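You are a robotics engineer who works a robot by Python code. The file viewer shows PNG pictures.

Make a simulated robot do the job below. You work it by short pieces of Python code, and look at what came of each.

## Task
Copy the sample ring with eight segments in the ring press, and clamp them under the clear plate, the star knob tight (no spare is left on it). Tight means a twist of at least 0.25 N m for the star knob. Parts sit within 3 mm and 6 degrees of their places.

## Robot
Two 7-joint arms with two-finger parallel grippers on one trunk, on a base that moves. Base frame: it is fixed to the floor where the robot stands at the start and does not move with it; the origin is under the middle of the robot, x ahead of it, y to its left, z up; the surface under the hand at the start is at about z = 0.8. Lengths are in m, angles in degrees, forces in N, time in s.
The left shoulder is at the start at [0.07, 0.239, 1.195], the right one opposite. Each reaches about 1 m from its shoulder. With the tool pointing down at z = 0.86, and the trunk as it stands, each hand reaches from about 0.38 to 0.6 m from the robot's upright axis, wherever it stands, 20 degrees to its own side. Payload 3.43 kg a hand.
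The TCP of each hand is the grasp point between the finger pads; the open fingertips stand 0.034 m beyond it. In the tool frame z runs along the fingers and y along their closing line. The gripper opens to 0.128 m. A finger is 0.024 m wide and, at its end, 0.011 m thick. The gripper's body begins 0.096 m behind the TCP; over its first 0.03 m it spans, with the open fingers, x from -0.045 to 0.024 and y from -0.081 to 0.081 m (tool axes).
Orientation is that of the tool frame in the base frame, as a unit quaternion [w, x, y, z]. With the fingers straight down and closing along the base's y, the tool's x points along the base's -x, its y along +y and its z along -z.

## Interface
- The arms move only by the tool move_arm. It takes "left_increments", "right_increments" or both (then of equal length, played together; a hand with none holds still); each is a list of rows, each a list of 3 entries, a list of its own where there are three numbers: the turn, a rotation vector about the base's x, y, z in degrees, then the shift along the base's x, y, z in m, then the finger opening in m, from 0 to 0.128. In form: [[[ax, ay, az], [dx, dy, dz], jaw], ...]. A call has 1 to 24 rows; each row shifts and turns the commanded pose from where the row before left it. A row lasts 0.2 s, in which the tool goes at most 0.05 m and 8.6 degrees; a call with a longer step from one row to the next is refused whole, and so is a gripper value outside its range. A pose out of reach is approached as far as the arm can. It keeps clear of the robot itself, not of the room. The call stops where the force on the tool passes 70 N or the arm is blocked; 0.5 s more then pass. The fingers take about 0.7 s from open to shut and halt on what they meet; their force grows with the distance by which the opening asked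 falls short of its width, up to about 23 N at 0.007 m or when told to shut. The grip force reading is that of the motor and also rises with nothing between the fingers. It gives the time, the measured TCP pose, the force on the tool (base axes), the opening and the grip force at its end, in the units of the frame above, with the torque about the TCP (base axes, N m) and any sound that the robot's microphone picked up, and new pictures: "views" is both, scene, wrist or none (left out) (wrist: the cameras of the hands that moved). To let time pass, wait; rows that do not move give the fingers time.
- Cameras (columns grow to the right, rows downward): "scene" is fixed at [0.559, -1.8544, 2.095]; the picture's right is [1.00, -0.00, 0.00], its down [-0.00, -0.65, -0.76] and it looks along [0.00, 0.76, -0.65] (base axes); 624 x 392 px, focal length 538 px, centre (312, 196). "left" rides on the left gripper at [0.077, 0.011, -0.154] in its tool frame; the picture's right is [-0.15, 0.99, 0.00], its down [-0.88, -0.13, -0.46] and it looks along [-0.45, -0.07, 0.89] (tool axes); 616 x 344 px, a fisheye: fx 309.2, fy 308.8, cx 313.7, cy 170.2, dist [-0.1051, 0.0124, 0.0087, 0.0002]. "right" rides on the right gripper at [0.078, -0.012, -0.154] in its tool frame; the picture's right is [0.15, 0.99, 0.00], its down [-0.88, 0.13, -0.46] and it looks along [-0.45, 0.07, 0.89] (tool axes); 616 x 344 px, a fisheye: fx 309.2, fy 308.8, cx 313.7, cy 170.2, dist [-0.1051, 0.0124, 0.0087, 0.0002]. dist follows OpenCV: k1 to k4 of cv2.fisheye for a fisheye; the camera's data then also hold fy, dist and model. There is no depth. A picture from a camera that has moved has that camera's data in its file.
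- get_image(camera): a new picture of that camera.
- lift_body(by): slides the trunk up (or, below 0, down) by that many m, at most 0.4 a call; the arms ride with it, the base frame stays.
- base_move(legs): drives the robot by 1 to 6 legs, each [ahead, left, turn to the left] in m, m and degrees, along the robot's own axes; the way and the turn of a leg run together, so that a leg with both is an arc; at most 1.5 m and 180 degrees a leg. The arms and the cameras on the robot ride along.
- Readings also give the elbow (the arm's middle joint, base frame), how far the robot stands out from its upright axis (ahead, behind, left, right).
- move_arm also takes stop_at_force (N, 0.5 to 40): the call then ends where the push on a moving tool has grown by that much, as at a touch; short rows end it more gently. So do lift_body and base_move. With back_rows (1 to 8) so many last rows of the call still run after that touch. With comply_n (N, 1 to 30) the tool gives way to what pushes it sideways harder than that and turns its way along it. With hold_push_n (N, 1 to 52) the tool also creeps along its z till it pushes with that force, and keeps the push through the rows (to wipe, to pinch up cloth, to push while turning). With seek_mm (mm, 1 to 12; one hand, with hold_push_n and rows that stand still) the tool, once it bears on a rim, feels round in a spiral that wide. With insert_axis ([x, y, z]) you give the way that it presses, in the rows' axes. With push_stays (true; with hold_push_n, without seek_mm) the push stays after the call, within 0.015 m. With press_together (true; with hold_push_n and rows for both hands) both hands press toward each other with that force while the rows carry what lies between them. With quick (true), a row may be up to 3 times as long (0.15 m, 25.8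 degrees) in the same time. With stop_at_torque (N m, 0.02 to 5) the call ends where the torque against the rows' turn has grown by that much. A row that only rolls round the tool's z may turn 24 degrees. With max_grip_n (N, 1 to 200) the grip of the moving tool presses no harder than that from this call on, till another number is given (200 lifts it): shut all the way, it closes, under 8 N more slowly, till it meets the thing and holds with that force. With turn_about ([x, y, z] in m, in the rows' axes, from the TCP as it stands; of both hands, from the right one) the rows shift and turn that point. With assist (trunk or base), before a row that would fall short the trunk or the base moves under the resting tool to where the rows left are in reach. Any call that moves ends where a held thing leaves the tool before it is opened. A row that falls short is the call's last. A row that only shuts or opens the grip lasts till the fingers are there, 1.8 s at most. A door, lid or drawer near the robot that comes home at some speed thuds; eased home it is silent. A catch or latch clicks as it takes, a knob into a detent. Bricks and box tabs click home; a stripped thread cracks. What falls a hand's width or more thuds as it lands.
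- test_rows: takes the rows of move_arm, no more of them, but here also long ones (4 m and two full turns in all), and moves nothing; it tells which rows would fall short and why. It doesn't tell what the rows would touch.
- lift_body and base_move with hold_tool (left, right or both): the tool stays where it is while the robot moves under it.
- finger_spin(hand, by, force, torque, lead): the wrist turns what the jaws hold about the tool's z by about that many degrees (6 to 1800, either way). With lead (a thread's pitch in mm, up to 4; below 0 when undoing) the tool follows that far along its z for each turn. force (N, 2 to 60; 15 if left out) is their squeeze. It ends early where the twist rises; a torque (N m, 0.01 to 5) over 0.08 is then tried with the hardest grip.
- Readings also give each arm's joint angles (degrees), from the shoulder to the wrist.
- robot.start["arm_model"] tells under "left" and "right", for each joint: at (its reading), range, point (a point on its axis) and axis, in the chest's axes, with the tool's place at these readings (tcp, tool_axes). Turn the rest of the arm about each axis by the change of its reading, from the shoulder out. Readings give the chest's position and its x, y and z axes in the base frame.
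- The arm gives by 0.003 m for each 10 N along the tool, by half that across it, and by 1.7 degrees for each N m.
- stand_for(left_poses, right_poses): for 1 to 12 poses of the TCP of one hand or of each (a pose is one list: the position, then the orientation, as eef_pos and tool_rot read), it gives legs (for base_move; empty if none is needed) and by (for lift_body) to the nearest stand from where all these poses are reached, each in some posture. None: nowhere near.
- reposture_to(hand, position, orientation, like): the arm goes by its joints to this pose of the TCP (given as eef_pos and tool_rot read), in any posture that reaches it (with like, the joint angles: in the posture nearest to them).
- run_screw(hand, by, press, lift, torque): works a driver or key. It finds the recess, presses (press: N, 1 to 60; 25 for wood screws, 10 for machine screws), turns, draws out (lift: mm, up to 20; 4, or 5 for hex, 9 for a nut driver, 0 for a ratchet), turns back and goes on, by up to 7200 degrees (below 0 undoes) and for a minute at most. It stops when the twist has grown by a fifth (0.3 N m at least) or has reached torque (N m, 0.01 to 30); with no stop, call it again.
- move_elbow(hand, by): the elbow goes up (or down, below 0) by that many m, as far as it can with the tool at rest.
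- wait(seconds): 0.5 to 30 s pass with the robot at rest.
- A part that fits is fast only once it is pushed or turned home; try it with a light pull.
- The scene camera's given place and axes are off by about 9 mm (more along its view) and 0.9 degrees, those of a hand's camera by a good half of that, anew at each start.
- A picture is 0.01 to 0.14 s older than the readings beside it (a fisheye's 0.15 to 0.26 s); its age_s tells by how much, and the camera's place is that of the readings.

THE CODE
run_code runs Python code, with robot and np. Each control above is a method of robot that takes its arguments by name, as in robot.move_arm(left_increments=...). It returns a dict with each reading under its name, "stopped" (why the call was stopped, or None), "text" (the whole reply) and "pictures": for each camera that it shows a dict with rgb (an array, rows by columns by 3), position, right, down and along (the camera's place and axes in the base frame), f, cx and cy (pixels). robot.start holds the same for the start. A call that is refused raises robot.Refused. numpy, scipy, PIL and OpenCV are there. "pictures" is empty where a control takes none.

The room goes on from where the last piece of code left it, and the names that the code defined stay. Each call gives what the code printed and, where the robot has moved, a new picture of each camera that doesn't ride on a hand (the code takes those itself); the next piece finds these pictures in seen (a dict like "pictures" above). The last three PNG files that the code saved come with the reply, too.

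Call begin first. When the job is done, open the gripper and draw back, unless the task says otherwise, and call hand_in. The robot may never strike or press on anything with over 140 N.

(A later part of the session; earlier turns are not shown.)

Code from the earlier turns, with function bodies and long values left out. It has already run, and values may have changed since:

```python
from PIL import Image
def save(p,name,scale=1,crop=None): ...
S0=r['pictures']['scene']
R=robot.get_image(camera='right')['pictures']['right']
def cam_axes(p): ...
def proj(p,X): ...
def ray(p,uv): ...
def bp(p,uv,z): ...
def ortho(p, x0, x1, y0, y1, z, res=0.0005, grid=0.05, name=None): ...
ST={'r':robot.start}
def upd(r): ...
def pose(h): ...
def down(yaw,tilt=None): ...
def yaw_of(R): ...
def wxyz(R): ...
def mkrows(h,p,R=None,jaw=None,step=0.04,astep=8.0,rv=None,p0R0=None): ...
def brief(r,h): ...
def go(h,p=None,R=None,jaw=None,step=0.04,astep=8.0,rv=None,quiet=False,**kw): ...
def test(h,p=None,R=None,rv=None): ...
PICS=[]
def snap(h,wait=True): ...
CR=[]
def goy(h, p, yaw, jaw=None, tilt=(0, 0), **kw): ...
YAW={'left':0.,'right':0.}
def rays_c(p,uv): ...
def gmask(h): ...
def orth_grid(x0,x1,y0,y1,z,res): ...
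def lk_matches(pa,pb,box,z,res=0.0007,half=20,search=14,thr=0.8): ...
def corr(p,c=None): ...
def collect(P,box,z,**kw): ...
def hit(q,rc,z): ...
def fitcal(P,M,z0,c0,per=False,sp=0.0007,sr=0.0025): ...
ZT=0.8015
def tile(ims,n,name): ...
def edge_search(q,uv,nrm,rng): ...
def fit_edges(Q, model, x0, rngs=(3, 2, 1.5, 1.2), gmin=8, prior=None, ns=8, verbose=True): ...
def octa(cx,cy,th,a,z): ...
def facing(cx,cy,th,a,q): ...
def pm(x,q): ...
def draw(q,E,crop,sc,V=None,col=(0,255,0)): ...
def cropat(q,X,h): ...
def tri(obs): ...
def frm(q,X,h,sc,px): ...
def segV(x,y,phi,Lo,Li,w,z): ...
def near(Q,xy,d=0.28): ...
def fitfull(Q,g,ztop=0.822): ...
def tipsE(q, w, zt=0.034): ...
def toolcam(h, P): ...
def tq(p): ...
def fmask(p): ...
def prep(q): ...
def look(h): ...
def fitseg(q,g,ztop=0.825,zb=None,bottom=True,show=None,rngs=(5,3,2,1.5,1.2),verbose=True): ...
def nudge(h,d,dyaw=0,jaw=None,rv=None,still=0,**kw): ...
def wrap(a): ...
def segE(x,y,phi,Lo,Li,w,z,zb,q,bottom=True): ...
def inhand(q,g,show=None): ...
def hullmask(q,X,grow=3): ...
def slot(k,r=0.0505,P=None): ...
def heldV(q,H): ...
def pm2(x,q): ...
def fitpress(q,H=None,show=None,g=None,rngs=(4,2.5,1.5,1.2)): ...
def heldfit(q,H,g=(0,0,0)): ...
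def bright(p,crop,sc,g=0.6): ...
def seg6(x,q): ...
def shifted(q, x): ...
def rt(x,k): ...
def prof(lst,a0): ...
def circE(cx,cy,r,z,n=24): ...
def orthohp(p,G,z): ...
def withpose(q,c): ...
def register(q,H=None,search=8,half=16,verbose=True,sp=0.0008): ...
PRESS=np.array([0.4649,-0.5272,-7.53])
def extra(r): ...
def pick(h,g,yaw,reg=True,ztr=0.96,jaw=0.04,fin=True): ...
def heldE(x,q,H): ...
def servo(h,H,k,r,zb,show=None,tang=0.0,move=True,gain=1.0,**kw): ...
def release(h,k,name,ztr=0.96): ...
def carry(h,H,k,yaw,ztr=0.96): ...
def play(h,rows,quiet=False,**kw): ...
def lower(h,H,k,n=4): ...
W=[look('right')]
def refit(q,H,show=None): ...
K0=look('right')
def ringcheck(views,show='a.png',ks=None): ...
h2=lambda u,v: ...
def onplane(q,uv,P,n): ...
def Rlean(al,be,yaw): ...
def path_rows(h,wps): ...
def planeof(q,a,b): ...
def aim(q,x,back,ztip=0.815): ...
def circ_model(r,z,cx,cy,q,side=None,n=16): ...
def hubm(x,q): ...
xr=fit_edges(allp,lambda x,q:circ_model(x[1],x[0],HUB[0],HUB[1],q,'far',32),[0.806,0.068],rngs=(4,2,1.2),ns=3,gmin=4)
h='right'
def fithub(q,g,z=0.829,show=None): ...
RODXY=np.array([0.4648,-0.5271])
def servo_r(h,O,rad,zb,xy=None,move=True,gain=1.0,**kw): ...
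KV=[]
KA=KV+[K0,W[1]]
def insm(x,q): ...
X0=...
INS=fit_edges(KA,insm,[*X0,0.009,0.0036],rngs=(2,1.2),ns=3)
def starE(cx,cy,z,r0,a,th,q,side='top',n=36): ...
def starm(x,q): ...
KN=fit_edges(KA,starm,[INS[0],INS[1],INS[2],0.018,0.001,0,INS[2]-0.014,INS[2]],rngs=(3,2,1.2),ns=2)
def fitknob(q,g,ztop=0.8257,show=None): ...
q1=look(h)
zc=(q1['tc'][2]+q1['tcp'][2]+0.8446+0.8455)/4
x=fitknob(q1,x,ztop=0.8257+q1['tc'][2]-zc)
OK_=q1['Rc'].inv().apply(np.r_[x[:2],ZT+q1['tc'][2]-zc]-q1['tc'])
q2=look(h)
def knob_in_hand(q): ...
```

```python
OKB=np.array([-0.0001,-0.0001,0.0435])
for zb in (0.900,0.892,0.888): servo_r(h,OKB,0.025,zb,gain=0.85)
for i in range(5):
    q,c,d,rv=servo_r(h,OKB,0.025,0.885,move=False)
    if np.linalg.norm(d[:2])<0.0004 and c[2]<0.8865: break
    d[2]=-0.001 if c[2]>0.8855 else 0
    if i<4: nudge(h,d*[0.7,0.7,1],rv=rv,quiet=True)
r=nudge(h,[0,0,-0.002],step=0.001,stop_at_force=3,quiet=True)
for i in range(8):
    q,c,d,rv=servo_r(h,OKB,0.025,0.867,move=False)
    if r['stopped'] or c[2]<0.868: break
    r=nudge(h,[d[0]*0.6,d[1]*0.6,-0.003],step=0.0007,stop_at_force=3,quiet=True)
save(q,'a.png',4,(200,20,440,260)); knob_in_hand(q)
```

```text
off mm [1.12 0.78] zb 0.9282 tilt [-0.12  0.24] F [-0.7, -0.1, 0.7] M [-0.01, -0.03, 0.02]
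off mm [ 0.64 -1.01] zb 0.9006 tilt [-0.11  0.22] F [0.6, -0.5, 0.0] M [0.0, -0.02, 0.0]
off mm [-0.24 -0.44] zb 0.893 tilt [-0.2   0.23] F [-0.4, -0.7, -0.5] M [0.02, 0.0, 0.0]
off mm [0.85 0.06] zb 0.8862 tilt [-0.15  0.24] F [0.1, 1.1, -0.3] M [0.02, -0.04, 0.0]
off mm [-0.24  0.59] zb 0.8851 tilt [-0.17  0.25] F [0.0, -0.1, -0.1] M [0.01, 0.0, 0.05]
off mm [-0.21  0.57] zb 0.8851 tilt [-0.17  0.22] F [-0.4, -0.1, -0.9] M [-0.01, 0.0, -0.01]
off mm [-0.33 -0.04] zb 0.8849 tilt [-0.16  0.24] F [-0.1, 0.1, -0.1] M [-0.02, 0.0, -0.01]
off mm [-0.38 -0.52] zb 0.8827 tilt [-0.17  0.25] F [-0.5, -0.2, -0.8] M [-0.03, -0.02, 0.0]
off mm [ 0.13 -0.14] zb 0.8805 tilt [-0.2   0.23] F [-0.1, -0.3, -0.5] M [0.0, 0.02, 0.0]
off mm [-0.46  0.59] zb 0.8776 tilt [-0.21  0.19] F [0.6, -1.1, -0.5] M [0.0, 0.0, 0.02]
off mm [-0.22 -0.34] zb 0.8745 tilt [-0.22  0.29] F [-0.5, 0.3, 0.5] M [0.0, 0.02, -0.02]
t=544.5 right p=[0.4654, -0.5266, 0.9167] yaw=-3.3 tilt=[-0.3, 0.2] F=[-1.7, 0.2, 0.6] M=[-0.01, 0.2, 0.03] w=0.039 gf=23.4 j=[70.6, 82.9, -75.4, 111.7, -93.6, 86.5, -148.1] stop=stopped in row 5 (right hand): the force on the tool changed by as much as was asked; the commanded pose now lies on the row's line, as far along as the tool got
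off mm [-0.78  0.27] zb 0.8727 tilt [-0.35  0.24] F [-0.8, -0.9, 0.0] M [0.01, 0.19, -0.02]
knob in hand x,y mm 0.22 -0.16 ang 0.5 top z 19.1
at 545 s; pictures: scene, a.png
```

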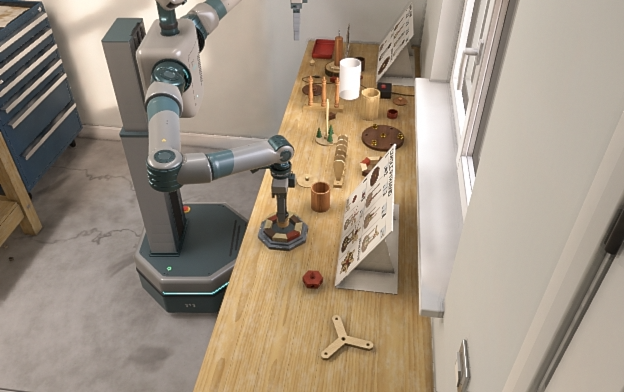

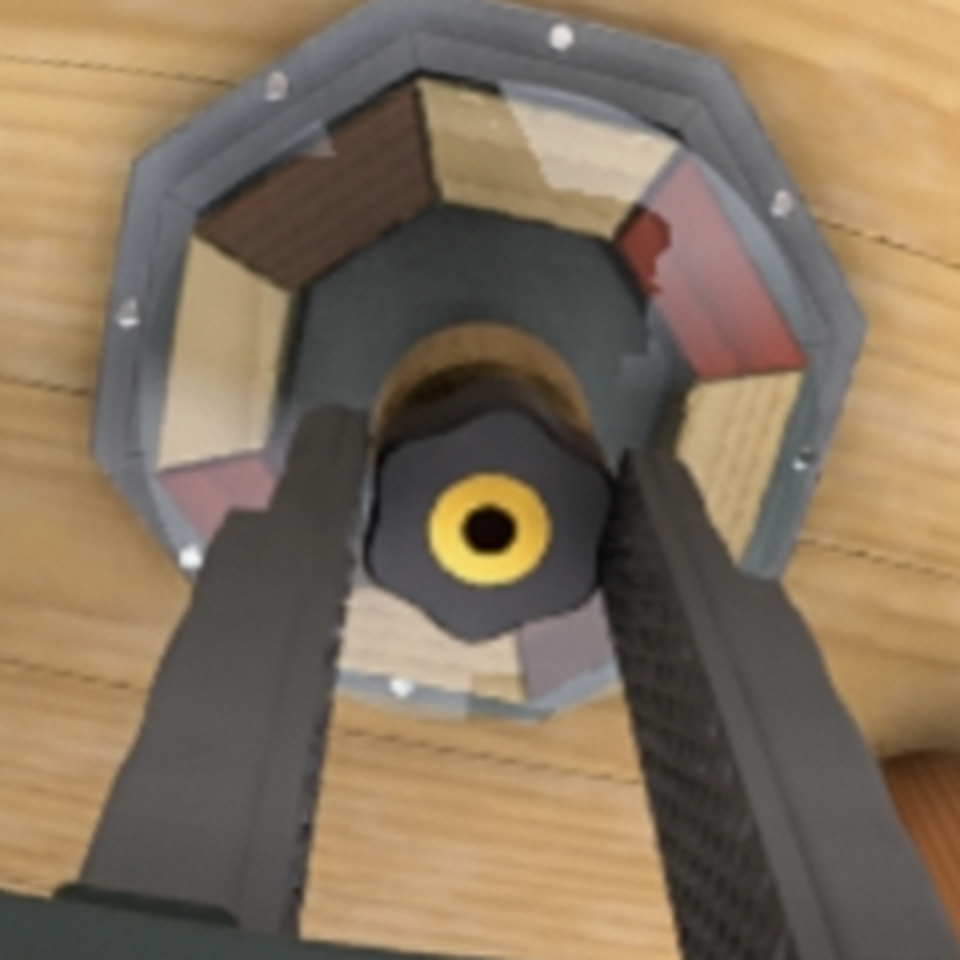

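```python
def turn(deg,n,**kw):
    y0=YAW[h]; r=play(h,[[[0,0,-deg/n],[0,0,0],0.0]]*n,**kw)
    y=yaw_of(pose(h)[1]); ref=y0-deg if not r['stopped'] else y0-deg/2
    YAW[h]=y+360*np.round((ref-y)/360); return r
for i in range(3):
    r=turn(100,8,hold_push_n=3,stop_at_torque=0.2)
    q,c,d,rv=servo_r(h,OKB,0.025,0.867,move=False); knob_in_hand(q)
    if r['stopped']: break
save(q,'a.png',4,(200,20,440,260))
```

```text
t=547.2 right p=[0.4653, -0.5263, 0.9156] yaw=-103.1 tilt=[0.2, 0.1] F=[-0.8, 0.6, 2.9] M=[0.04, -0.06, 0.07] w=0.039 gf=23.3 j=[66.6, 82.9, -71.1, 112.2, -94.5, 86.7, -48.0] stop=None
off mm [-0.08  0.3 ] zb 0.8722 tilt [ 0.27 -0.05] F [0.0, 0.1, 2.4] M [0.0, -0.04, 0.02]
knob in hand x,y mm -0.3 -0.05 ang 0.4 top z 20.4
t=550.0 right p=[0.4658, -0.5268, 0.9153] yaw=156.3 tilt=[-0.1, -0.3] F=[-0.6, -1.1, 2.2] M=[-0.01, 0.0, 0.02] w=0.039 gf=23.1 j=[63.1, 82.3, -67.0, 112.0, -94.9, 88.0, 52.7] stop=None
off mm [ 0.42 -0.52] zb 0.8715 tilt [-0.38 -0.32] F [-0.4, -1.3, 2.7] M [-0.04, 0.01, 0.05]
knob in hand x,y mm -0.3 -0.04 ang 0.3 top z 20.5
t=552.8 right p=[0.4649, -0.5275, 0.9161] yaw=56.6 tilt=[-0.5, -0.0] F=[-2.3, -2.1, 0.5] M=[0.02, -0.05, 0.05] w=0.039 gf=23.0 j=[59.6, 82.1, -63.1, 111.7, -94.8, 88.6, 152.0] stop=None
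off mm [-0.72 -0.32] zb 0.8715 tilt [-0.31  0.01] F [-3.1, -1.6, 0.9] M [-0.01, -0.07, 0.03]
knob in hand x,y mm 0.31 -0.13 ang 0.1 top z 19.2
at 553 s; pictures: scene, a.png
```

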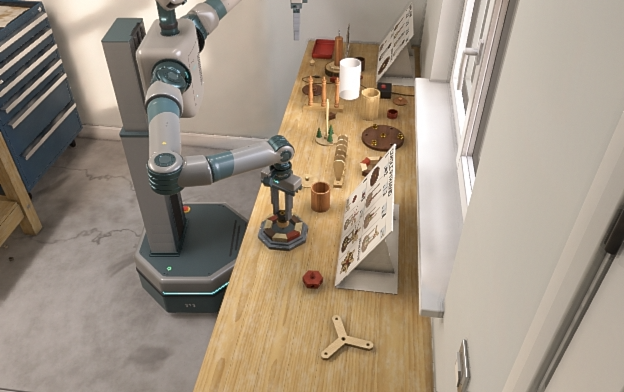

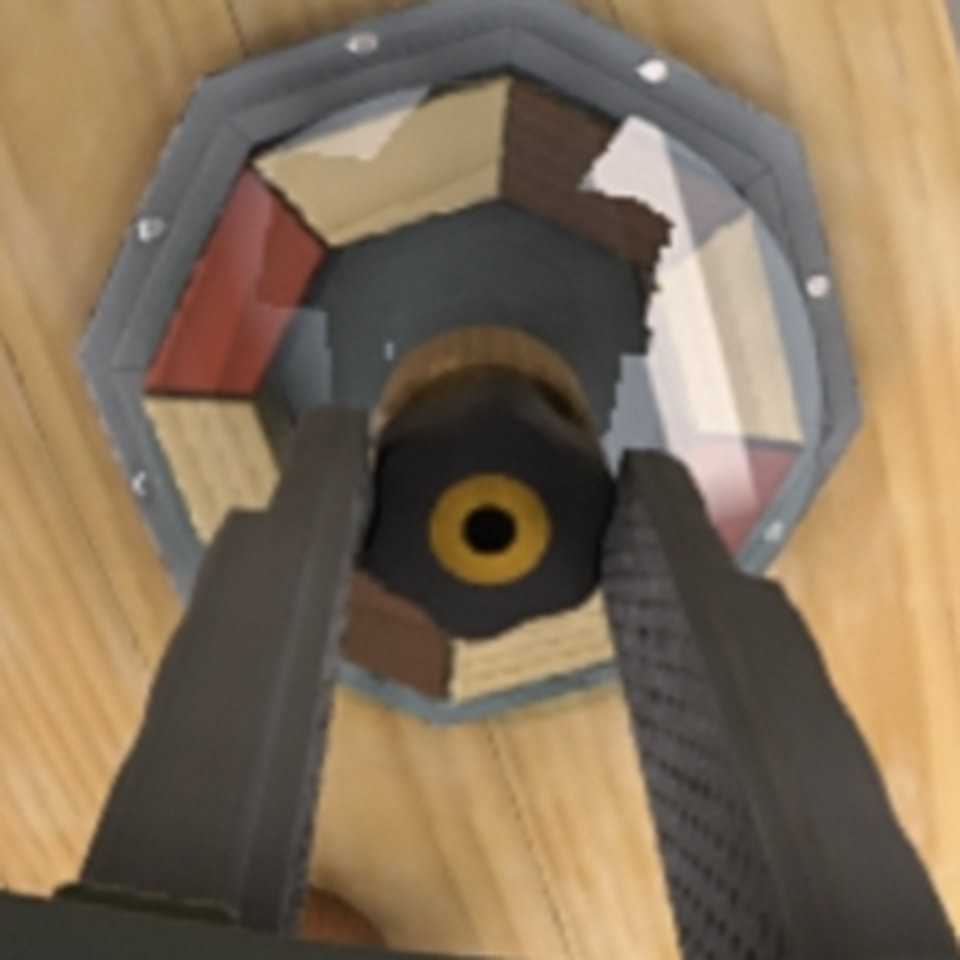

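```python
def knob_world(q,g):
    m=lambda x,q: insm([x[0],x[1],x[2],INS[3],INS[4]],q)
    x=fit_edges([q],lambda x,q:m([RODXY[0],RODXY[1],x[0]],q),[g],rngs=(5,3,1.2),ns=3,verbose=False)
    return x[0]
def regrip(ztop):
    nudge(h,[0,0,0],jaw=0.054,quiet=True)
    back=60*np.floor((-2-YAW[h])/60+0.05)
    if back>0:
        n=int(np.ceil(back/22)); play(h,[[[0,0,back/n],[0,0,0],0.054]]*n,quiet=True); YAW[h]+=back
    for i in range(4):
        q,c,d,rv=servo_r(h,OKB,0.025,0,move=False)
        zt=knob_world(q,ztop); d[2]=(zt-0.0257)-c[2]
        if np.linalg.norm(d[:2])<0.0006 and abs(d[2])<0.0012: break
        if i<3: nudge(h,d*0.75,rv=rv,quiet=True)
    print('insert top z',round(zt,4),'-> knob bottom',round(zt-0.0257,4))
    nudge(h,[0,0,0],jaw=0.044,quiet=True); nudge(h,[0,0,0],jaw=0.0)
    return zt,q
zt=0.8715+0.0257
for s in range(2):
    zt,q=regrip(zt)
    for i in range(2):
        r=turn(150,15,hold_push_n=2,stop_at_torque=0.12)
        if r['stopped']: break
    q,c,d,rv=servo_r(h,OKB,0.025,0.867,move=False)
    if r['stopped']: break
save(q,'a.png',4,(200,20,440,260))
```

```text
off mm [0.17 0.47] zb 0.8709 tilt [-0.03  0.34] F [0.4, -0.3, 0.3] M [-0.03, 0.02, 0.01]
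off mm [0.14 0.01] zb 0.8698 tilt [-0.07  0.34] F [0.3, -0.1, 0.7] M [-0.02, -0.01, -0.02]
insert top z 0.8955 -> knob bottom 0.8698
t=560.0 right p=[0.4649, -0.5275, 0.9126] yaw=-3.1 tilt=[0.0, 0.5] F=[0.3, -0.2, -0.9] M=[-0.03, -0.02, 0.01] w=0.0392 gf=22.8 j=[62.5, 82.6, -66.5, 111.7, -94.2, 87.5, -148.4] stop=None
t=563.7 right p=[0.4641, -0.5275, 0.9129] yaw=-153.5 tilt=[0.2, -0.3] F=[0.3, 0.8, 2.5] M=[0.0, -0.07, 0.02] w=0.0392 gf=22.6 j=[57.5, 82.2, -61.0, 112.3, -95.5, 88.4, 2.5] stop=None
t=567.3 right p=[0.4653, -0.5266, 0.912] yaw=56.7 tilt=[-0.3, 0.2] F=[-0.5, 0.3, -0.9] M=[-0.01, 0.0, 0.08] w=0.0392 gf=22.5 j=[52.8, 81.7, -55.6, 111.6, -95.2, 89.6, 151.6] stop=None
off mm [-0.36  0.26] zb 0.8686 tilt [-0.29  0.24] F [-0.4, 1.9, -0.5] M [0.0, -0.03, -0.03]
off mm [-0.39  0.06] zb 0.8677 tilt [-0.    0.29] F [0.1, -0.1, -0.5] M [-0.02, -0.01, -0.02]
insert top z 0.8942 -> knob bottom 0.8685
t=573.5 right p=[0.4652, -0.5283, 0.9104] yaw=-3.1 tilt=[-0.1, 0.6] F=[-0.7, -0.1, 0.1] M=[-0.01, -0.02, 0.0] w=0.0392 gf=23.2 j=[55.9, 82.2, -59.4, 111.8, -95.0, 88.3, -148.5] stop=None
t=577.2 right p=[0.465, -0.5271, 0.9107] yaw=-153.5 tilt=[0.2, -0.4] F=[-1.1, 0.9, 2.9] M=[-0.02, -0.05, 0.01] w=0.0392 gf=22.9 j=[51.4, 81.7, -54.4, 112.2, -96.3, 89.4, 2.4] stop=None
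t=580.8 right p=[0.4667, -0.5278, 0.9094] yaw=56.6 tilt=[-0.3, 0.2] F=[0.2, -2.2, 2.9] M=[-0.03, -0.05, 0.05] w=0.0392 gf=23.5 j=[47.2, 81.0, -49.3, 111.6, -96.1, 90.7, 151.8] stop=None
off mm [-0.63 -0.06] zb 0.8664 tilt [-0.29  0.07] F [-0.4, -2.4, 3.2] M [-0.02, -0.05, 0.06]
at 581 s; pictures: scene, a.png
```

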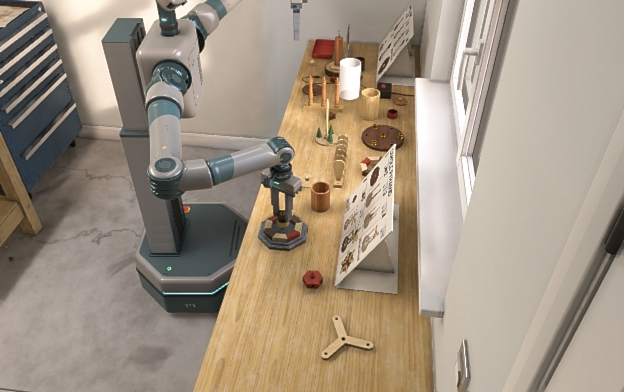

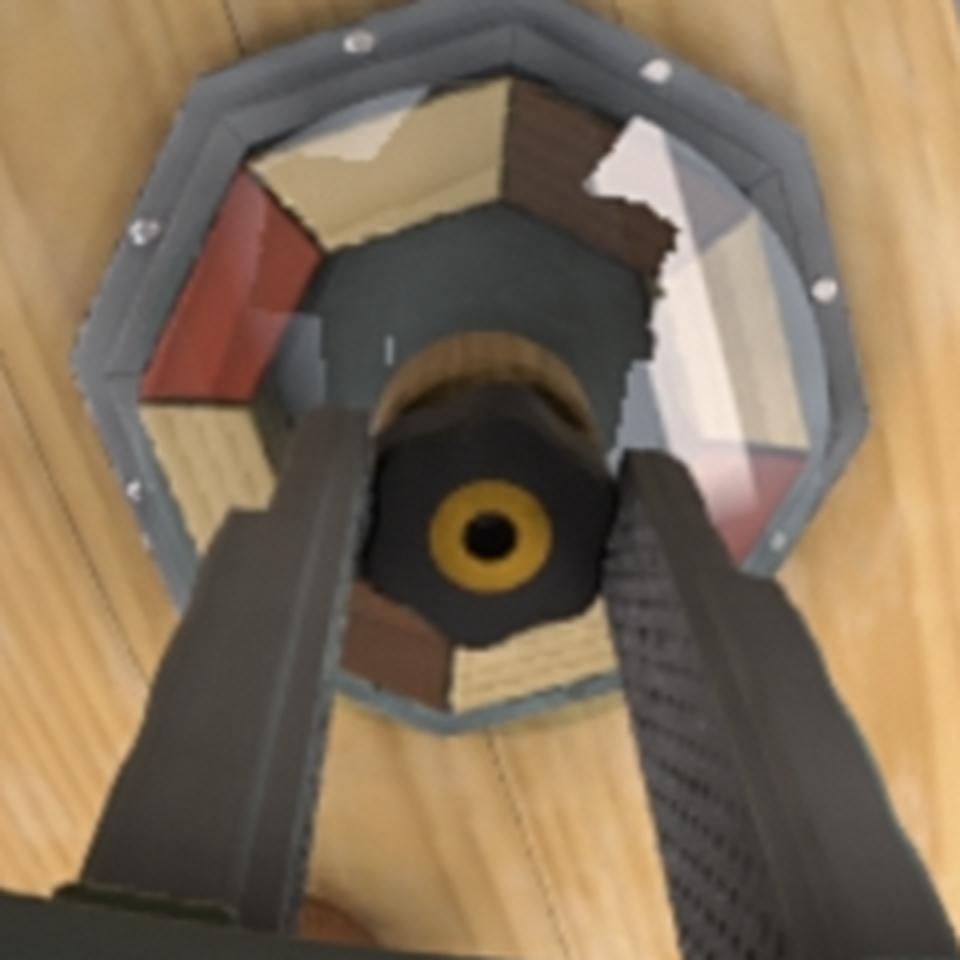

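```python
done=False
for s in range(2):
    zt,q=regrip(zt-0.0012)
    for i in range(3):
        r=turn(100,20,hold_push_n=2,stop_at_torque=0.12)
        if r['stopped']: done=True; break
    q,c,d,rv=servo_r(h,OKB,0.025,0.867,move=False)
    if done: break
print(YAW[h]); save(q,'a.png',4,(200,20,440,260))
```

```text
off mm [ 0.27 -0.23] zb 0.8662 tilt [-0.01  0.28] F [-0.6, 0.4, 0.8] M [0.0, 0.03, 0.0]
off mm [0.34 0.41] zb 0.8672 tilt [-0.07  0.27] F [0.2, -0.3, 0.7] M [0.0, -0.01, -0.04]
insert top z 0.8935 -> knob bottom 0.8678
t=588.5 right p=[0.4658, -0.5275, 0.911] yaw=-3.2 tilt=[-0.1, 0.3] F=[-1.2, 0.6, -0.2] M=[0.02, -0.04, -0.01] w=0.0391 gf=22.9 j=[51.9, 81.7, -54.8, 111.7, -95.4, 89.2, -148.6] stop=None
t=593.1 right p=[0.4647, -0.5279, 0.9099] yaw=-103.4 tilt=[0.3, -0.2] F=[0.8, -2.3, 3.7] M=[-0.02, -0.03, 0.06] w=0.0391 gf=22.9 j=[49.1, 81.6, -51.7, 112.3, -96.4, 89.7, -47.9] stop=None
t=597.7 right p=[0.4658, -0.5264, 0.9096] yaw=157.0 tilt=[-0.2, -0.2] F=[0.3, 2.5, 0.1] M=[-0.02, -0.04, 0.06] w=0.0391 gf=23.0 j=[46.5, 80.9, -48.5, 112.0, -96.6, 91.0, 51.7] stop=None
t=602.2 right p=[0.465, -0.5267, 0.9086] yaw=57.0 tilt=[-0.2, 0.3] F=[-0.7, 2.0, 0.0] M=[-0.01, -0.01, -0.01] w=0.0391 gf=23.1 j=[43.7, 80.5, -45.2, 111.7, -96.5, 91.4, 151.3] stop=None
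off mm [-0.13  0.51] zb 0.8659 tilt [-0.18  0.22] F [0.5, 1.7, -0.6] M [0.01, -0.04, 0.0]
off mm [-0.05 -0.32] zb 0.8652 tilt [-0.02  0.25] F [0.6, 0.6, 0.1] M [0.02, -0.02, -0.05]
off mm [-0.05 -0.72] zb 0.8672 tilt [-0.01  0.24] F [0.3, -0.1, 0.0] M [0.01, 0.01, 0.0]
off mm [-0.11  0.1 ] zb 0.8662 tilt [-0.02  0.27] F [0.0, -0.4, -0.5] M [0.0, 0.0, 0.02]
insert top z 0.8924 -> knob bottom 0.8667
t=610.7 right p=[0.4638, -0.5272, 0.9095] yaw=-3.4 tilt=[-0.1, 0.3] F=[0.1, -0.9, 0.5] M=[0.0, 0.0, -0.02] w=0.0391 gf=23.4 j=[48.0, 81.4, -50.5, 111.8, -95.9, 89.9, -148.3] stop=None
t=615.3 right p=[0.464, -0.5268, 0.9093] yaw=-103.2 tilt=[0.3, -0.2] F=[1.3, 1.7, -0.3] M=[0.0, -0.08, 0.03] w=0.0391 gf=22.3 j=[45.3, 81.2, -47.5, 112.3, -96.8, 90.2, -48.1] stop=None
t=619.9 right p=[0.4642, -0.5266, 0.9089] yaw=156.6 tilt=[-0.2, -0.3] F=[0.6, -0.2, 3.2] M=[-0.04, -0.04, 0.05] w=0.0391 gf=22.7 j=[43.0, 80.3, -44.4, 112.0, -97.3, 91.8, 51.9] stop=None
t=624.9 right p=[0.4644, -0.5267, 0.9088] yaw=95.7 tilt=[-0.5, -0.0] F=[-0.2, -1.9, 1.2] M=[-0.06, -0.03, -0.18] w=0.0391 gf=23.2 j=[41.4, 79.9, -42.4, 111.7, -97.1, 92.5, 112.7] stop=stopped in row 13 (right hand): the torque grew by the amount asked; the commanded pose is now the measured one
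off mm [-0.42  0.1 ] zb 0.865 tilt [-0.39 -0.1 ] F [0.5, -1.3, -0.3] M [-0.02, -0.03, -0.14]
-264.3236603654012
at 625 s; pictures: scene, a.png
```

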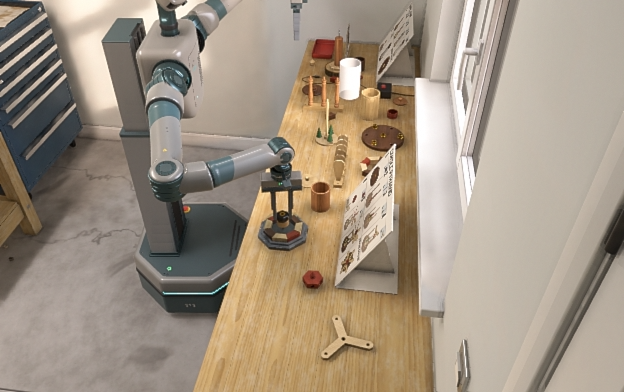

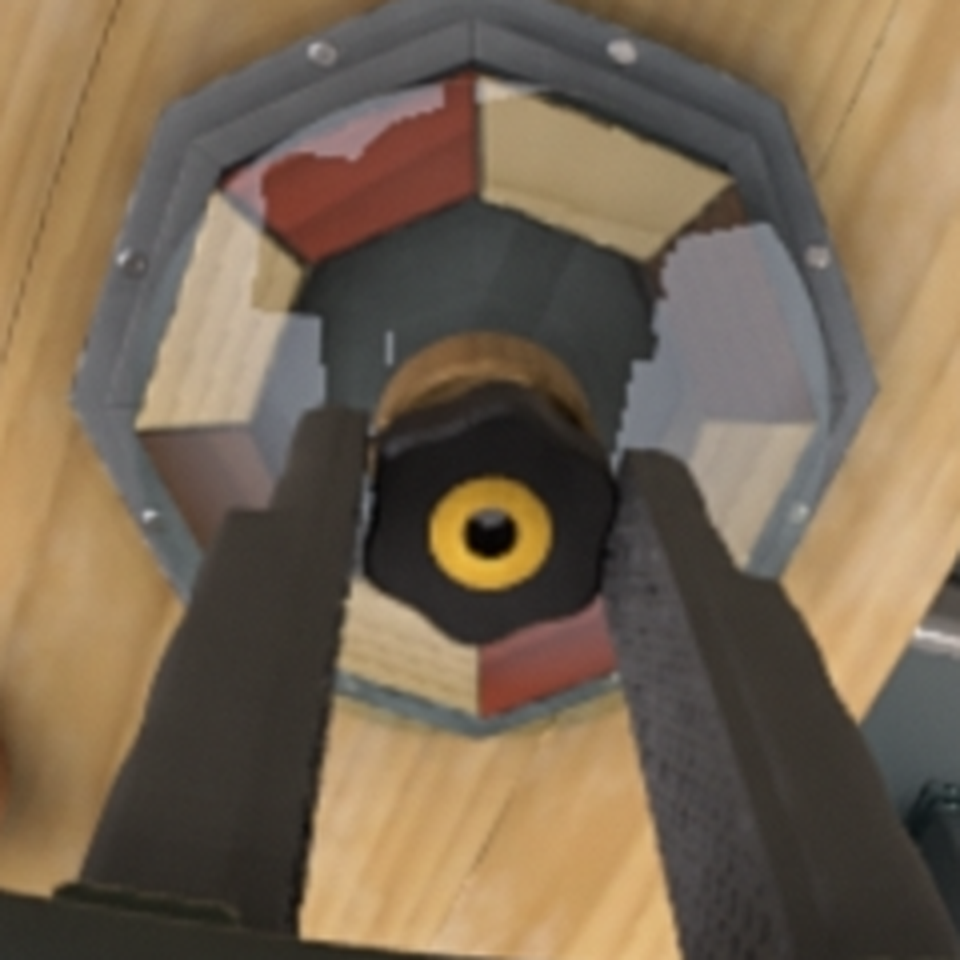

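```python
x=knob_in_hand(q)
for i in range(14):
    r=play(h,[[[0,0,-1.0],[0,0,0],0.0]]*2+[[[0,0,0],[0,0,0],0.0]]*3,quiet=True); YAW[h]-=2
    ms=[r['right_moment'][2]]+[upd(robot.wait(seconds=0.5))['right_moment'][2] for k in range(2)]
    q=look(h); x=knob_in_hand(q)
    print('  yaw',round(yaw_of(q['Rc']),1),'Mz',ms,'F',ST['r']['right_ft_force'])
    if np.mean(ms)>0.37: break
```

```text
knob in hand x,y mm 0.1 0.02 ang 0.4 top z 18.2
knob in hand x,y mm 0.11 0.03 ang 0.2 top z 18.2
  yaw 94.1 Mz [0.17, 0.12, 0.11] F [0.0, -1.9, 1.1]
knob in hand x,y mm 0.19 0.01 ang 0.3 top z 18.0
  yaw 92.1 Mz [0.09, 0.08, 0.08] F [0.0, 4.1, -0.6]
knob in hand x,y mm -0.27 0.1 ang 0.1 top z 19.0
  yaw 90.1 Mz [0.13, 0.11, 0.09] F [-3.5, 1.7, -0.6]
knob in hand x,y mm 0.26 0.01 ang 0.5 top z 17.8
  yaw 88.2 Mz [0.2, 0.14, 0.1] F [-3.7, 1.9, 0.1]
knob in hand x,y mm -0.3 0.07 ang 0.2 top z 19.0
  yaw 86.1 Mz [0.16, 0.11, 0.09] F [-0.4, 1.4, -0.5]
knob in hand x,y mm -0.3 0.05 ang 0.4 top z 19.0
  yaw 84.1 Mz [0.19, 0.14, 0.11] F [2.3, 1.7, -0.1]
knob in hand x,y mm -0.34 0.09 ang 0.7 top z 19.0
  yaw 82.0 Mz [0.17, 0.14, 0.13] F [2.8, 2.3, 0.2]
knob in hand x,y mm -0.33 0.13 ang 0.8 top z 19.0
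  yaw 80.0 Mz [0.23, 0.13, 0.11] F [0.1, 0.9, -0.2]
knob in hand x,y mm 0.2 0.05 ang 1.0 top z 17.8
  yaw 78.1 Mz [0.24, 0.14, 0.1] F [0.3, 3.4, -0.1]
knob in hand x,y mm 0.17 0.06 ang 1.0 top z 17.9
  yaw 76.0 Mz [0.19, 0.16, 0.15] F [0.3, 2.5, 1.8]
knob in hand x,y mm -0.38 0.18 ang 0.7 top z 19.0
  yaw 74.2 Mz [0.22, 0.18, 0.14] F [-1.6, 3.2, 2.5]
knob in hand x,y mm 0.22 0.07 ang 1.2 top z 17.7
  yaw 72.2 Mz [0.27, 0.16, 0.11] F [-3.2, 0.7, 1.9]
knob in hand x,y mm -0.39 0.18 ang 1.1 top z 19.0
  yaw 70.2 Mz [0.22, 0.18, 0.15] F [-3.0, 1.1, -0.1]
knob in hand x,y mm -0.39 0.18 ang 0.9 top z 19.0
  yaw 68.3 Mz [0.2, 0.12, 0.13] F [0.1, 0.5, 0.0]
at 662 s; pictures: scene
```

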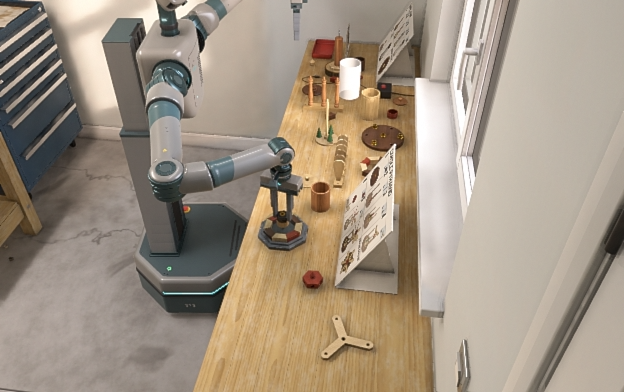

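```python
YAW[h]=yaw_of(pose(h)[1])-360
zt,q=regrip(0.8912)
q=look(h); knob_in_hand(q); print(ST['r']['right_moment'])
for i in range(3):
    r=turn(40,20,stop_at_torque=0.33 if i==0 else max(0.05,0.33-ST['r']['right_moment'][2]))
    q=look(h); knob_in_hand(q); print(YAW[h],ST['r']['right_moment'])
    if r['stopped']: break
save(q,'a.png',4,(200,20,440,260))
```

```text
off mm [-0.13 -0.52] zb 0.8648 tilt [0.3  0.16] F [0.1, 0.2, -0.7] M [-0.02, 0.01, 0.06]
insert top z 0.8909 -> knob bottom 0.8652
t=667.9 right p=[0.4658, -0.5278, 0.9078] yaw=-52.1 tilt=[0.1, 0.2] F=[0.4, 2.1, 0.3] M=[-0.01, -0.03, 0.01] w=0.0391 gf=22.9 j=[44.3, 81.0, -46.3, 111.8, -96.5, 90.4, -99.8] stop=None
knob in hand x,y mm 1.71 -0.16 ang 1.4 top z 16.2
[0.03, -0.05, -0.02]
t=671.4 right p=[0.4655, -0.5279, 0.9078] yaw=-66.3 tilt=[0.3, 0.2] F=[-0.4, -1.3, 0.8] M=[0.03, -0.02, -0.3] w=0.0391 gf=23.1 j=[43.9, 81.0, -45.8, 111.9, -96.6, 90.4, -85.5] stop=stopped in row 9 (right hand): the torque grew by the amount asked; the commanded pose is now the measured one
knob in hand x,y mm 1.47 -0.09 ang 1.1 top z 16.8
-66.33148048829567 [0.01, -0.02, -0.23]
at 672 s; pictures: scene, a.png
```

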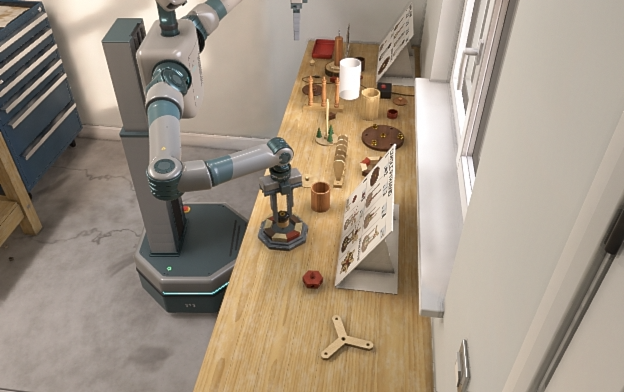

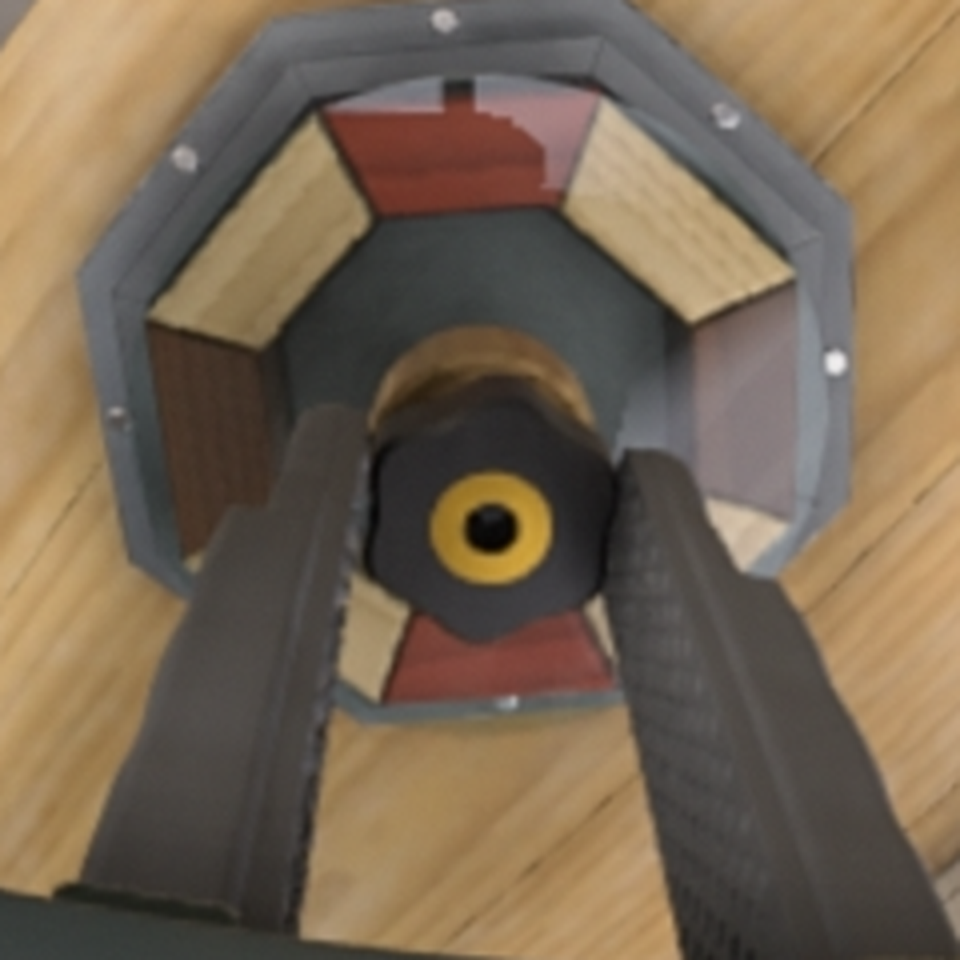

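```python
r=turn(2,2)
r=turn(8,4,stop_at_torque=0.5); 
if not r['stopped']: r=turn(8,4,stop_at_torque=0.35)
q=look(h); knob_in_hand(q); print(YAW[h],ST['r']['right_moment']); print(r['text'])
```

```text
t=672.7 right p=[0.4655, -0.5279, 0.9078] yaw=-66.7 tilt=[0.3, 0.3] F=[-0.7, -2.6, 0.0] M=[-0.01, -0.05, 0.33] w=0.0391 gf=23.1 j=[43.8, 81.0, -45.8, 111.9, -96.6, 90.4, -85.1] stop=None
t=674.4 right p=[0.4646, -0.5267, 0.9089] yaw=-75.0 tilt=[0.2, 0.1] F=[0.7, -0.1, -1.0] M=[-0.04, -0.09, 0.27] w=0.0388 gf=22.6 j=[43.7, 81.0, -45.5, 112.1, -96.7, 90.6, -76.6] stop=None
t=675.7 right p=[0.4646, -0.5266, 0.909] yaw=-82.6 tilt=[0.2, 0.2] F=[0.8, 1.2, 1.0] M=[-0.08, 0.03, 0.25] w=0.038 gf=20.5 j=[43.5, 80.9, -45.3, 112.0, -96.6, 90.7, -69.0] stop=None
knob in hand x,y mm -0.23 0.07 ang 13.0 top z 19.0
-82.62006432165455 [-0.05, 0.02, 0.21]
time: 675.7
left_eef_pos: [0.4998, 0.3506, 1.1719]
left_tool_rot: [-0.001, -0.001, 1.0, 0.0]
left_ft_force: [0.4, -0.4, 0.3]
left_moment: [-0.01, 0.01, 0.0]
left_grip_width: 0.1281
left_grip_force: 0.0
left_joint angles: [113.4, 59.9, -85.1, 111.4, 110.8, -108.5, 55.5]
left_elbow: [0.2917, 0.5926, 1.2923]
right_eef_pos: [0.4646, -0.5266, 0.909]
right_tool_rot: [0.0, 0.66, 0.751, 0.002]
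right_ft_force: [0.8, 1.2, 1.0]
right_moment: [-0.08, 0.03, 0.25]
right_grip_width: 0.038
right_grip_force: 20.5
right_joint angles: [43.5, 80.9, -45.3, 112.0, -96.6, 90.7, -69.0]
right_elbow: [0.1514, -0.6606, 1.1478]
right joints allow a turn about the tool's z of: [240.0, -100.0]
trunk travel left (down, up): [-0.673, 0.267]
robot x, y, heading: [0.001, 0.0014, -0.1]
stands out: [0.556, 0.299, 0.669, 0.735]
chest position: [0.0045, -0.0005, 1.1927]
chest axes: [[1.0, 0.0001, -0.0034], [-0.0001, 1.0, 0.0005], [0.0034, -0.0005, 1.0]]
at 676 s; pictures: scene
```

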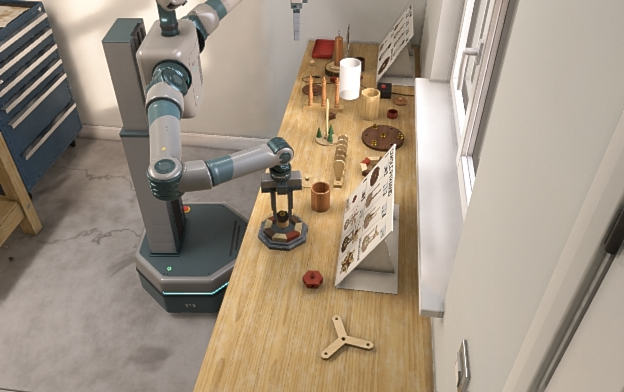

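```python
nudge(h,[0,0,0],jaw=0.054,quiet=True)
q=look(h); x=knob_in_hand(q)
nudge(h,[0,0,0],dyaw=-(30-x[2])+60,quiet=True)
def knob_ang(q,g):
    zt=knob_world(q,0.891)
    m=lambda x,q: starm([x[0],x[1],zt-0.0014,KN[3],KN[4],x[2],zt-0.0134,zt],q)
    x=fit_edges([q],m,[*RODXY,g],rngs=(3,2,1.2),ns=2,verbose=False); print('knob world angle',round(x[2],1),'insert z',round(zt,4),'xy',np.round((x[:2]-RODXY)*1000,1)); return x[2]
for i in range(4):
    q,c,d,rv=servo_r(h,OKB,0.025,0.8645,move=False)
    if np.linalg.norm(d[:2])<0.0005 and abs(d[2])<0.0012: break
    if i<3: nudge(h,d*0.7,rv=rv,quiet=True)
ka=knob_ang(q,-69.6); print('hand',yaw_of(q['Rc']))
nudge(h,[0,0,0],jaw=0.044,quiet=True); nudge(h,[0,0,0],jaw=0.0)
q,c,d,rv=servo_r(h,OKB,0.025,0.8645,move=False); ka=knob_ang(q,ka)
save(dict(q,rgb=(255*(q['rgb']/255.)**0.6).astype(np.uint8)),'a.png',5,(250,60,400,210))
```

```text
knob in hand x,y mm 0.41 -0.05 ang 13.3 top z 17.3
off mm [-0.42 -0.19] zb 0.8644 tilt [0.18 0.26] F [-0.7, -0.3, -0.4] M [-0.02, 0.01, 0.01]
knob world angle -68.3 insert z 0.8907 xy [ 0.  -0.3]
hand -40.100799856237266
t=682.0 right p=[0.4647, -0.5267, 0.9084] yaw=-40.0 tilt=[-0.1, 0.5] F=[-0.8, 1.4, -0.1] M=[-0.02, -0.05, 0.0] w=0.0389 gf=23.1 j=[43.6, 80.8, -45.4, 111.7, -96.4, 90.8, -111.9] stop=None
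off mm [-0.32  0.07] zb 0.8643 tilt [0.13 0.32] F [0.2, 2.4, 0.4] M [0.01, -0.03, 0.0]
knob world angle -68.3 insert z 0.8907 xy [ 0.  -0.1]
at 683 s; pictures: scene, a.png
```

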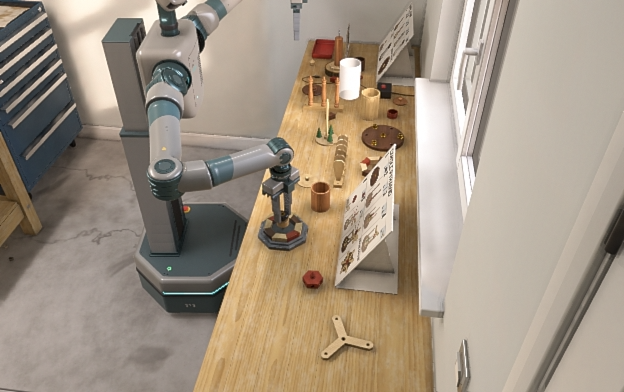

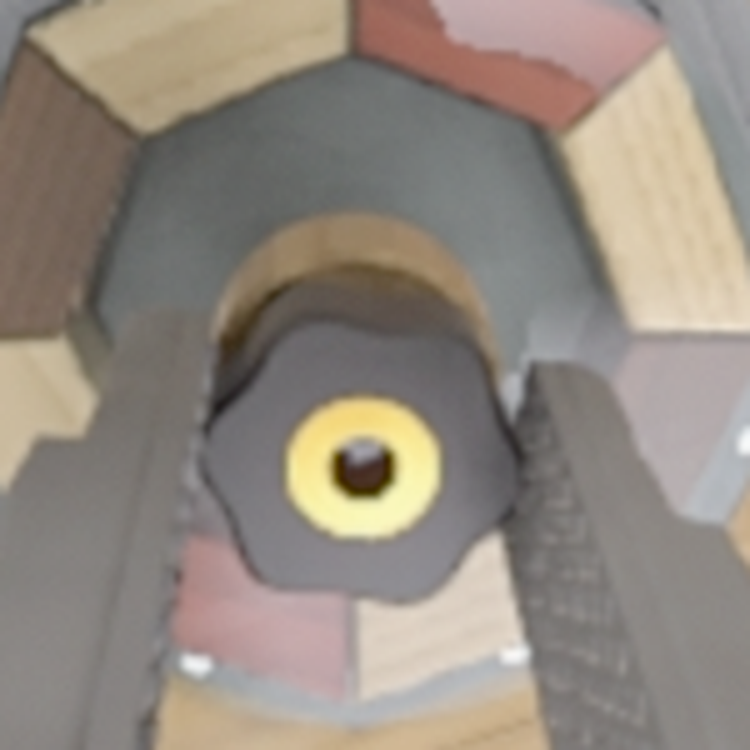

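```python
nudge(h,[0,0,0],jaw=0.05,quiet=True)
nudge(h,[0,0,0],dyaw=(ka+15)-yaw_of(q['Rc']),quiet=True)
nudge(h,[0,0,0],jaw=0.043,quiet=True); nudge(h,[0,0,0],jaw=0.0)
q,c,d,rv=servo_r(h,OKB,0.025,0.8645,move=False); ka=knob_ang(q,ka)
for i in range(4):
    r=turn(6,3,stop_at_torque=0.55)
    m=r['right_moment'][2]
    q=register(look(h),verbose=False); ka=knob_ang(q,ka-5); print('  hand',round(yaw_of(q['Rc']),1),'Mz at end',m)
    if r['stopped'] or m>0.42 or i>=2 and m>0.37: break
```

```text
t=685.5 right p=[0.4651, -0.5279, 0.908] yaw=-53.5 tilt=[0.1, 0.5] F=[0.8, 2.1, 0.1] M=[-0.09, 0.04, -0.03] w=0.0379 gf=22.8 j=[43.2, 80.9, -45.0, 111.8, -96.4, 90.6, -98.6] stop=None
off mm [-0.14 -0.01] zb 0.8651 tilt [0.18 0.45] F [-0.5, 0.6, 0.1] M [-0.08, -0.01, 0.03]
knob world angle -70.2 insert z 0.8914 xy [-0. -0.]
t=687.4 right p=[0.4651, -0.5279, 0.908] yaw=-58.8 tilt=[0.1, 0.7] F=[0.6, 2.3, 0.5] M=[0.02, -0.02, 0.4] w=0.0379 gf=23.2 j=[43.1, 80.8, -44.8, 111.8, -96.4, 90.7, -93.2] stop=None
knob world angle -74.5 insert z 0.8914 xy [-0.  0.]
  hand -59.0 Mz at end 0.4
t=689.6 right p=[0.465, -0.5278, 0.908] yaw=-64.9 tilt=[0.2, 0.4] F=[0.0, -2.1, 1.0] M=[0.06, -0.09, 0.26] w=0.0379 gf=22.5 j=[42.9, 80.8, -44.6, 112.0, -96.7, 90.8, -86.8] stop=None
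knob world angle -80.8 insert z 0.8917 xy [-0.1  0. ]
  hand -65.0 Mz at end 0.26
t=691.1 right p=[0.4649, -0.5277, 0.908] yaw=-70.6 tilt=[0.4, 0.1] F=[0.0, -2.9, 1.1] M=[-0.03, -0.06, 0.46] w=0.0379 gf=22.9 j=[42.8, 80.8, -44.5, 112.2, -96.9, 90.8, -80.9] stop=None
knob world angle -86.1 insert z 0.8915 xy [-0.1 -0. ]
  hand -70.8 Mz at end 0.46
at 692 s; pictures: scene
```

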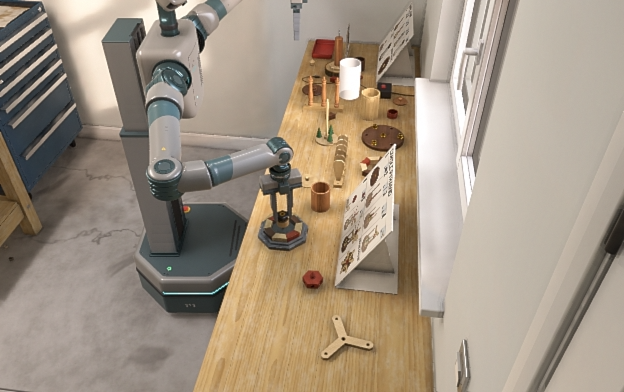

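```python
nudge(h,[0,0,0],jaw=0.06,quiet=True)
nudge(h,[0,0,0.06],step=0.015,quiet=True)
VV=[]
for p,yw in (([0.49,-0.52,0.97],-30),([0.47,-0.49,0.97],-100),([0.43,-0.52,0.97],-180),([0.45,-0.565,0.97],-260)):
    goy('right',p,yw,jaw=0.128,quiet=True); VV.append(register(look('right'),verbose=False))
knob_ang(VV[0],ka)
ringcheck(VV,'a.png')
xr2=fit_edges(VV,lambda x,q:circ_model(xr[1],x[2],x[0],x[1],q,'far',32),[*RODXY,0.847],rngs=(2,1.2),ns=3,gmin=4)
goy('right',[0.42,-0.40,1.05],-120,quiet=True)
goy('right',[0.36,-0.36,1.08],-30)
qf=look('right'); Sx=robot.get_image(camera='scene')['pictures']['scene']
tile([bright(S0,(210,30,440,370),3,1),bright(Sx,(210,30,440,370),3,1)],2,'b.png')
tile([bright(q,cropat(q,[*PRESS[:2],0.85],50),7,0.8) for q in (qf,Sx)],2,'c.png')
```

```text
knob world angle -89.1 insert z 0.89 xy [-0.   0.1]
0 L r,t (50.96, -0.89) dang -0.3 ztop 0.8397
1 D r,t (51.14, 0.1) dang -0.9 ztop 0.8388
2 L r,t (50.41, -1.23) dang -0.5 ztop 0.8389
3 R r,t (51.21, 0.47) dang -2.2 ztop 0.8389
4 L r,t (51.17, -1.05) dang -1.6 ztop 0.8394
5 D r,t (51.38, 0.07) dang -0.8 ztop 0.839
6 L r,t (50.91, -1.47) dang -0.7 ztop 0.8392
7 R r,t (50.83, 0.37) dang -0.9 ztop 0.8397
fit [0.464, -0.5269, 0.8477] n 233 med px 0.16
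t=713.0 right p=[0.3608, -0.3586, 1.0785] yaw=-29.8 tilt=[-0.1, -0.2] F=[0.0, 0.7, -1.0] M=[0.02, 0.02, 0.0] w=0.1282 gf=0.1 j=[79.9, 72.3, -51.0, 140.1, -68.8, 110.9, -79.6] stop=None
at 714 s; pictures: scene, a.png, b.png, c.png
```

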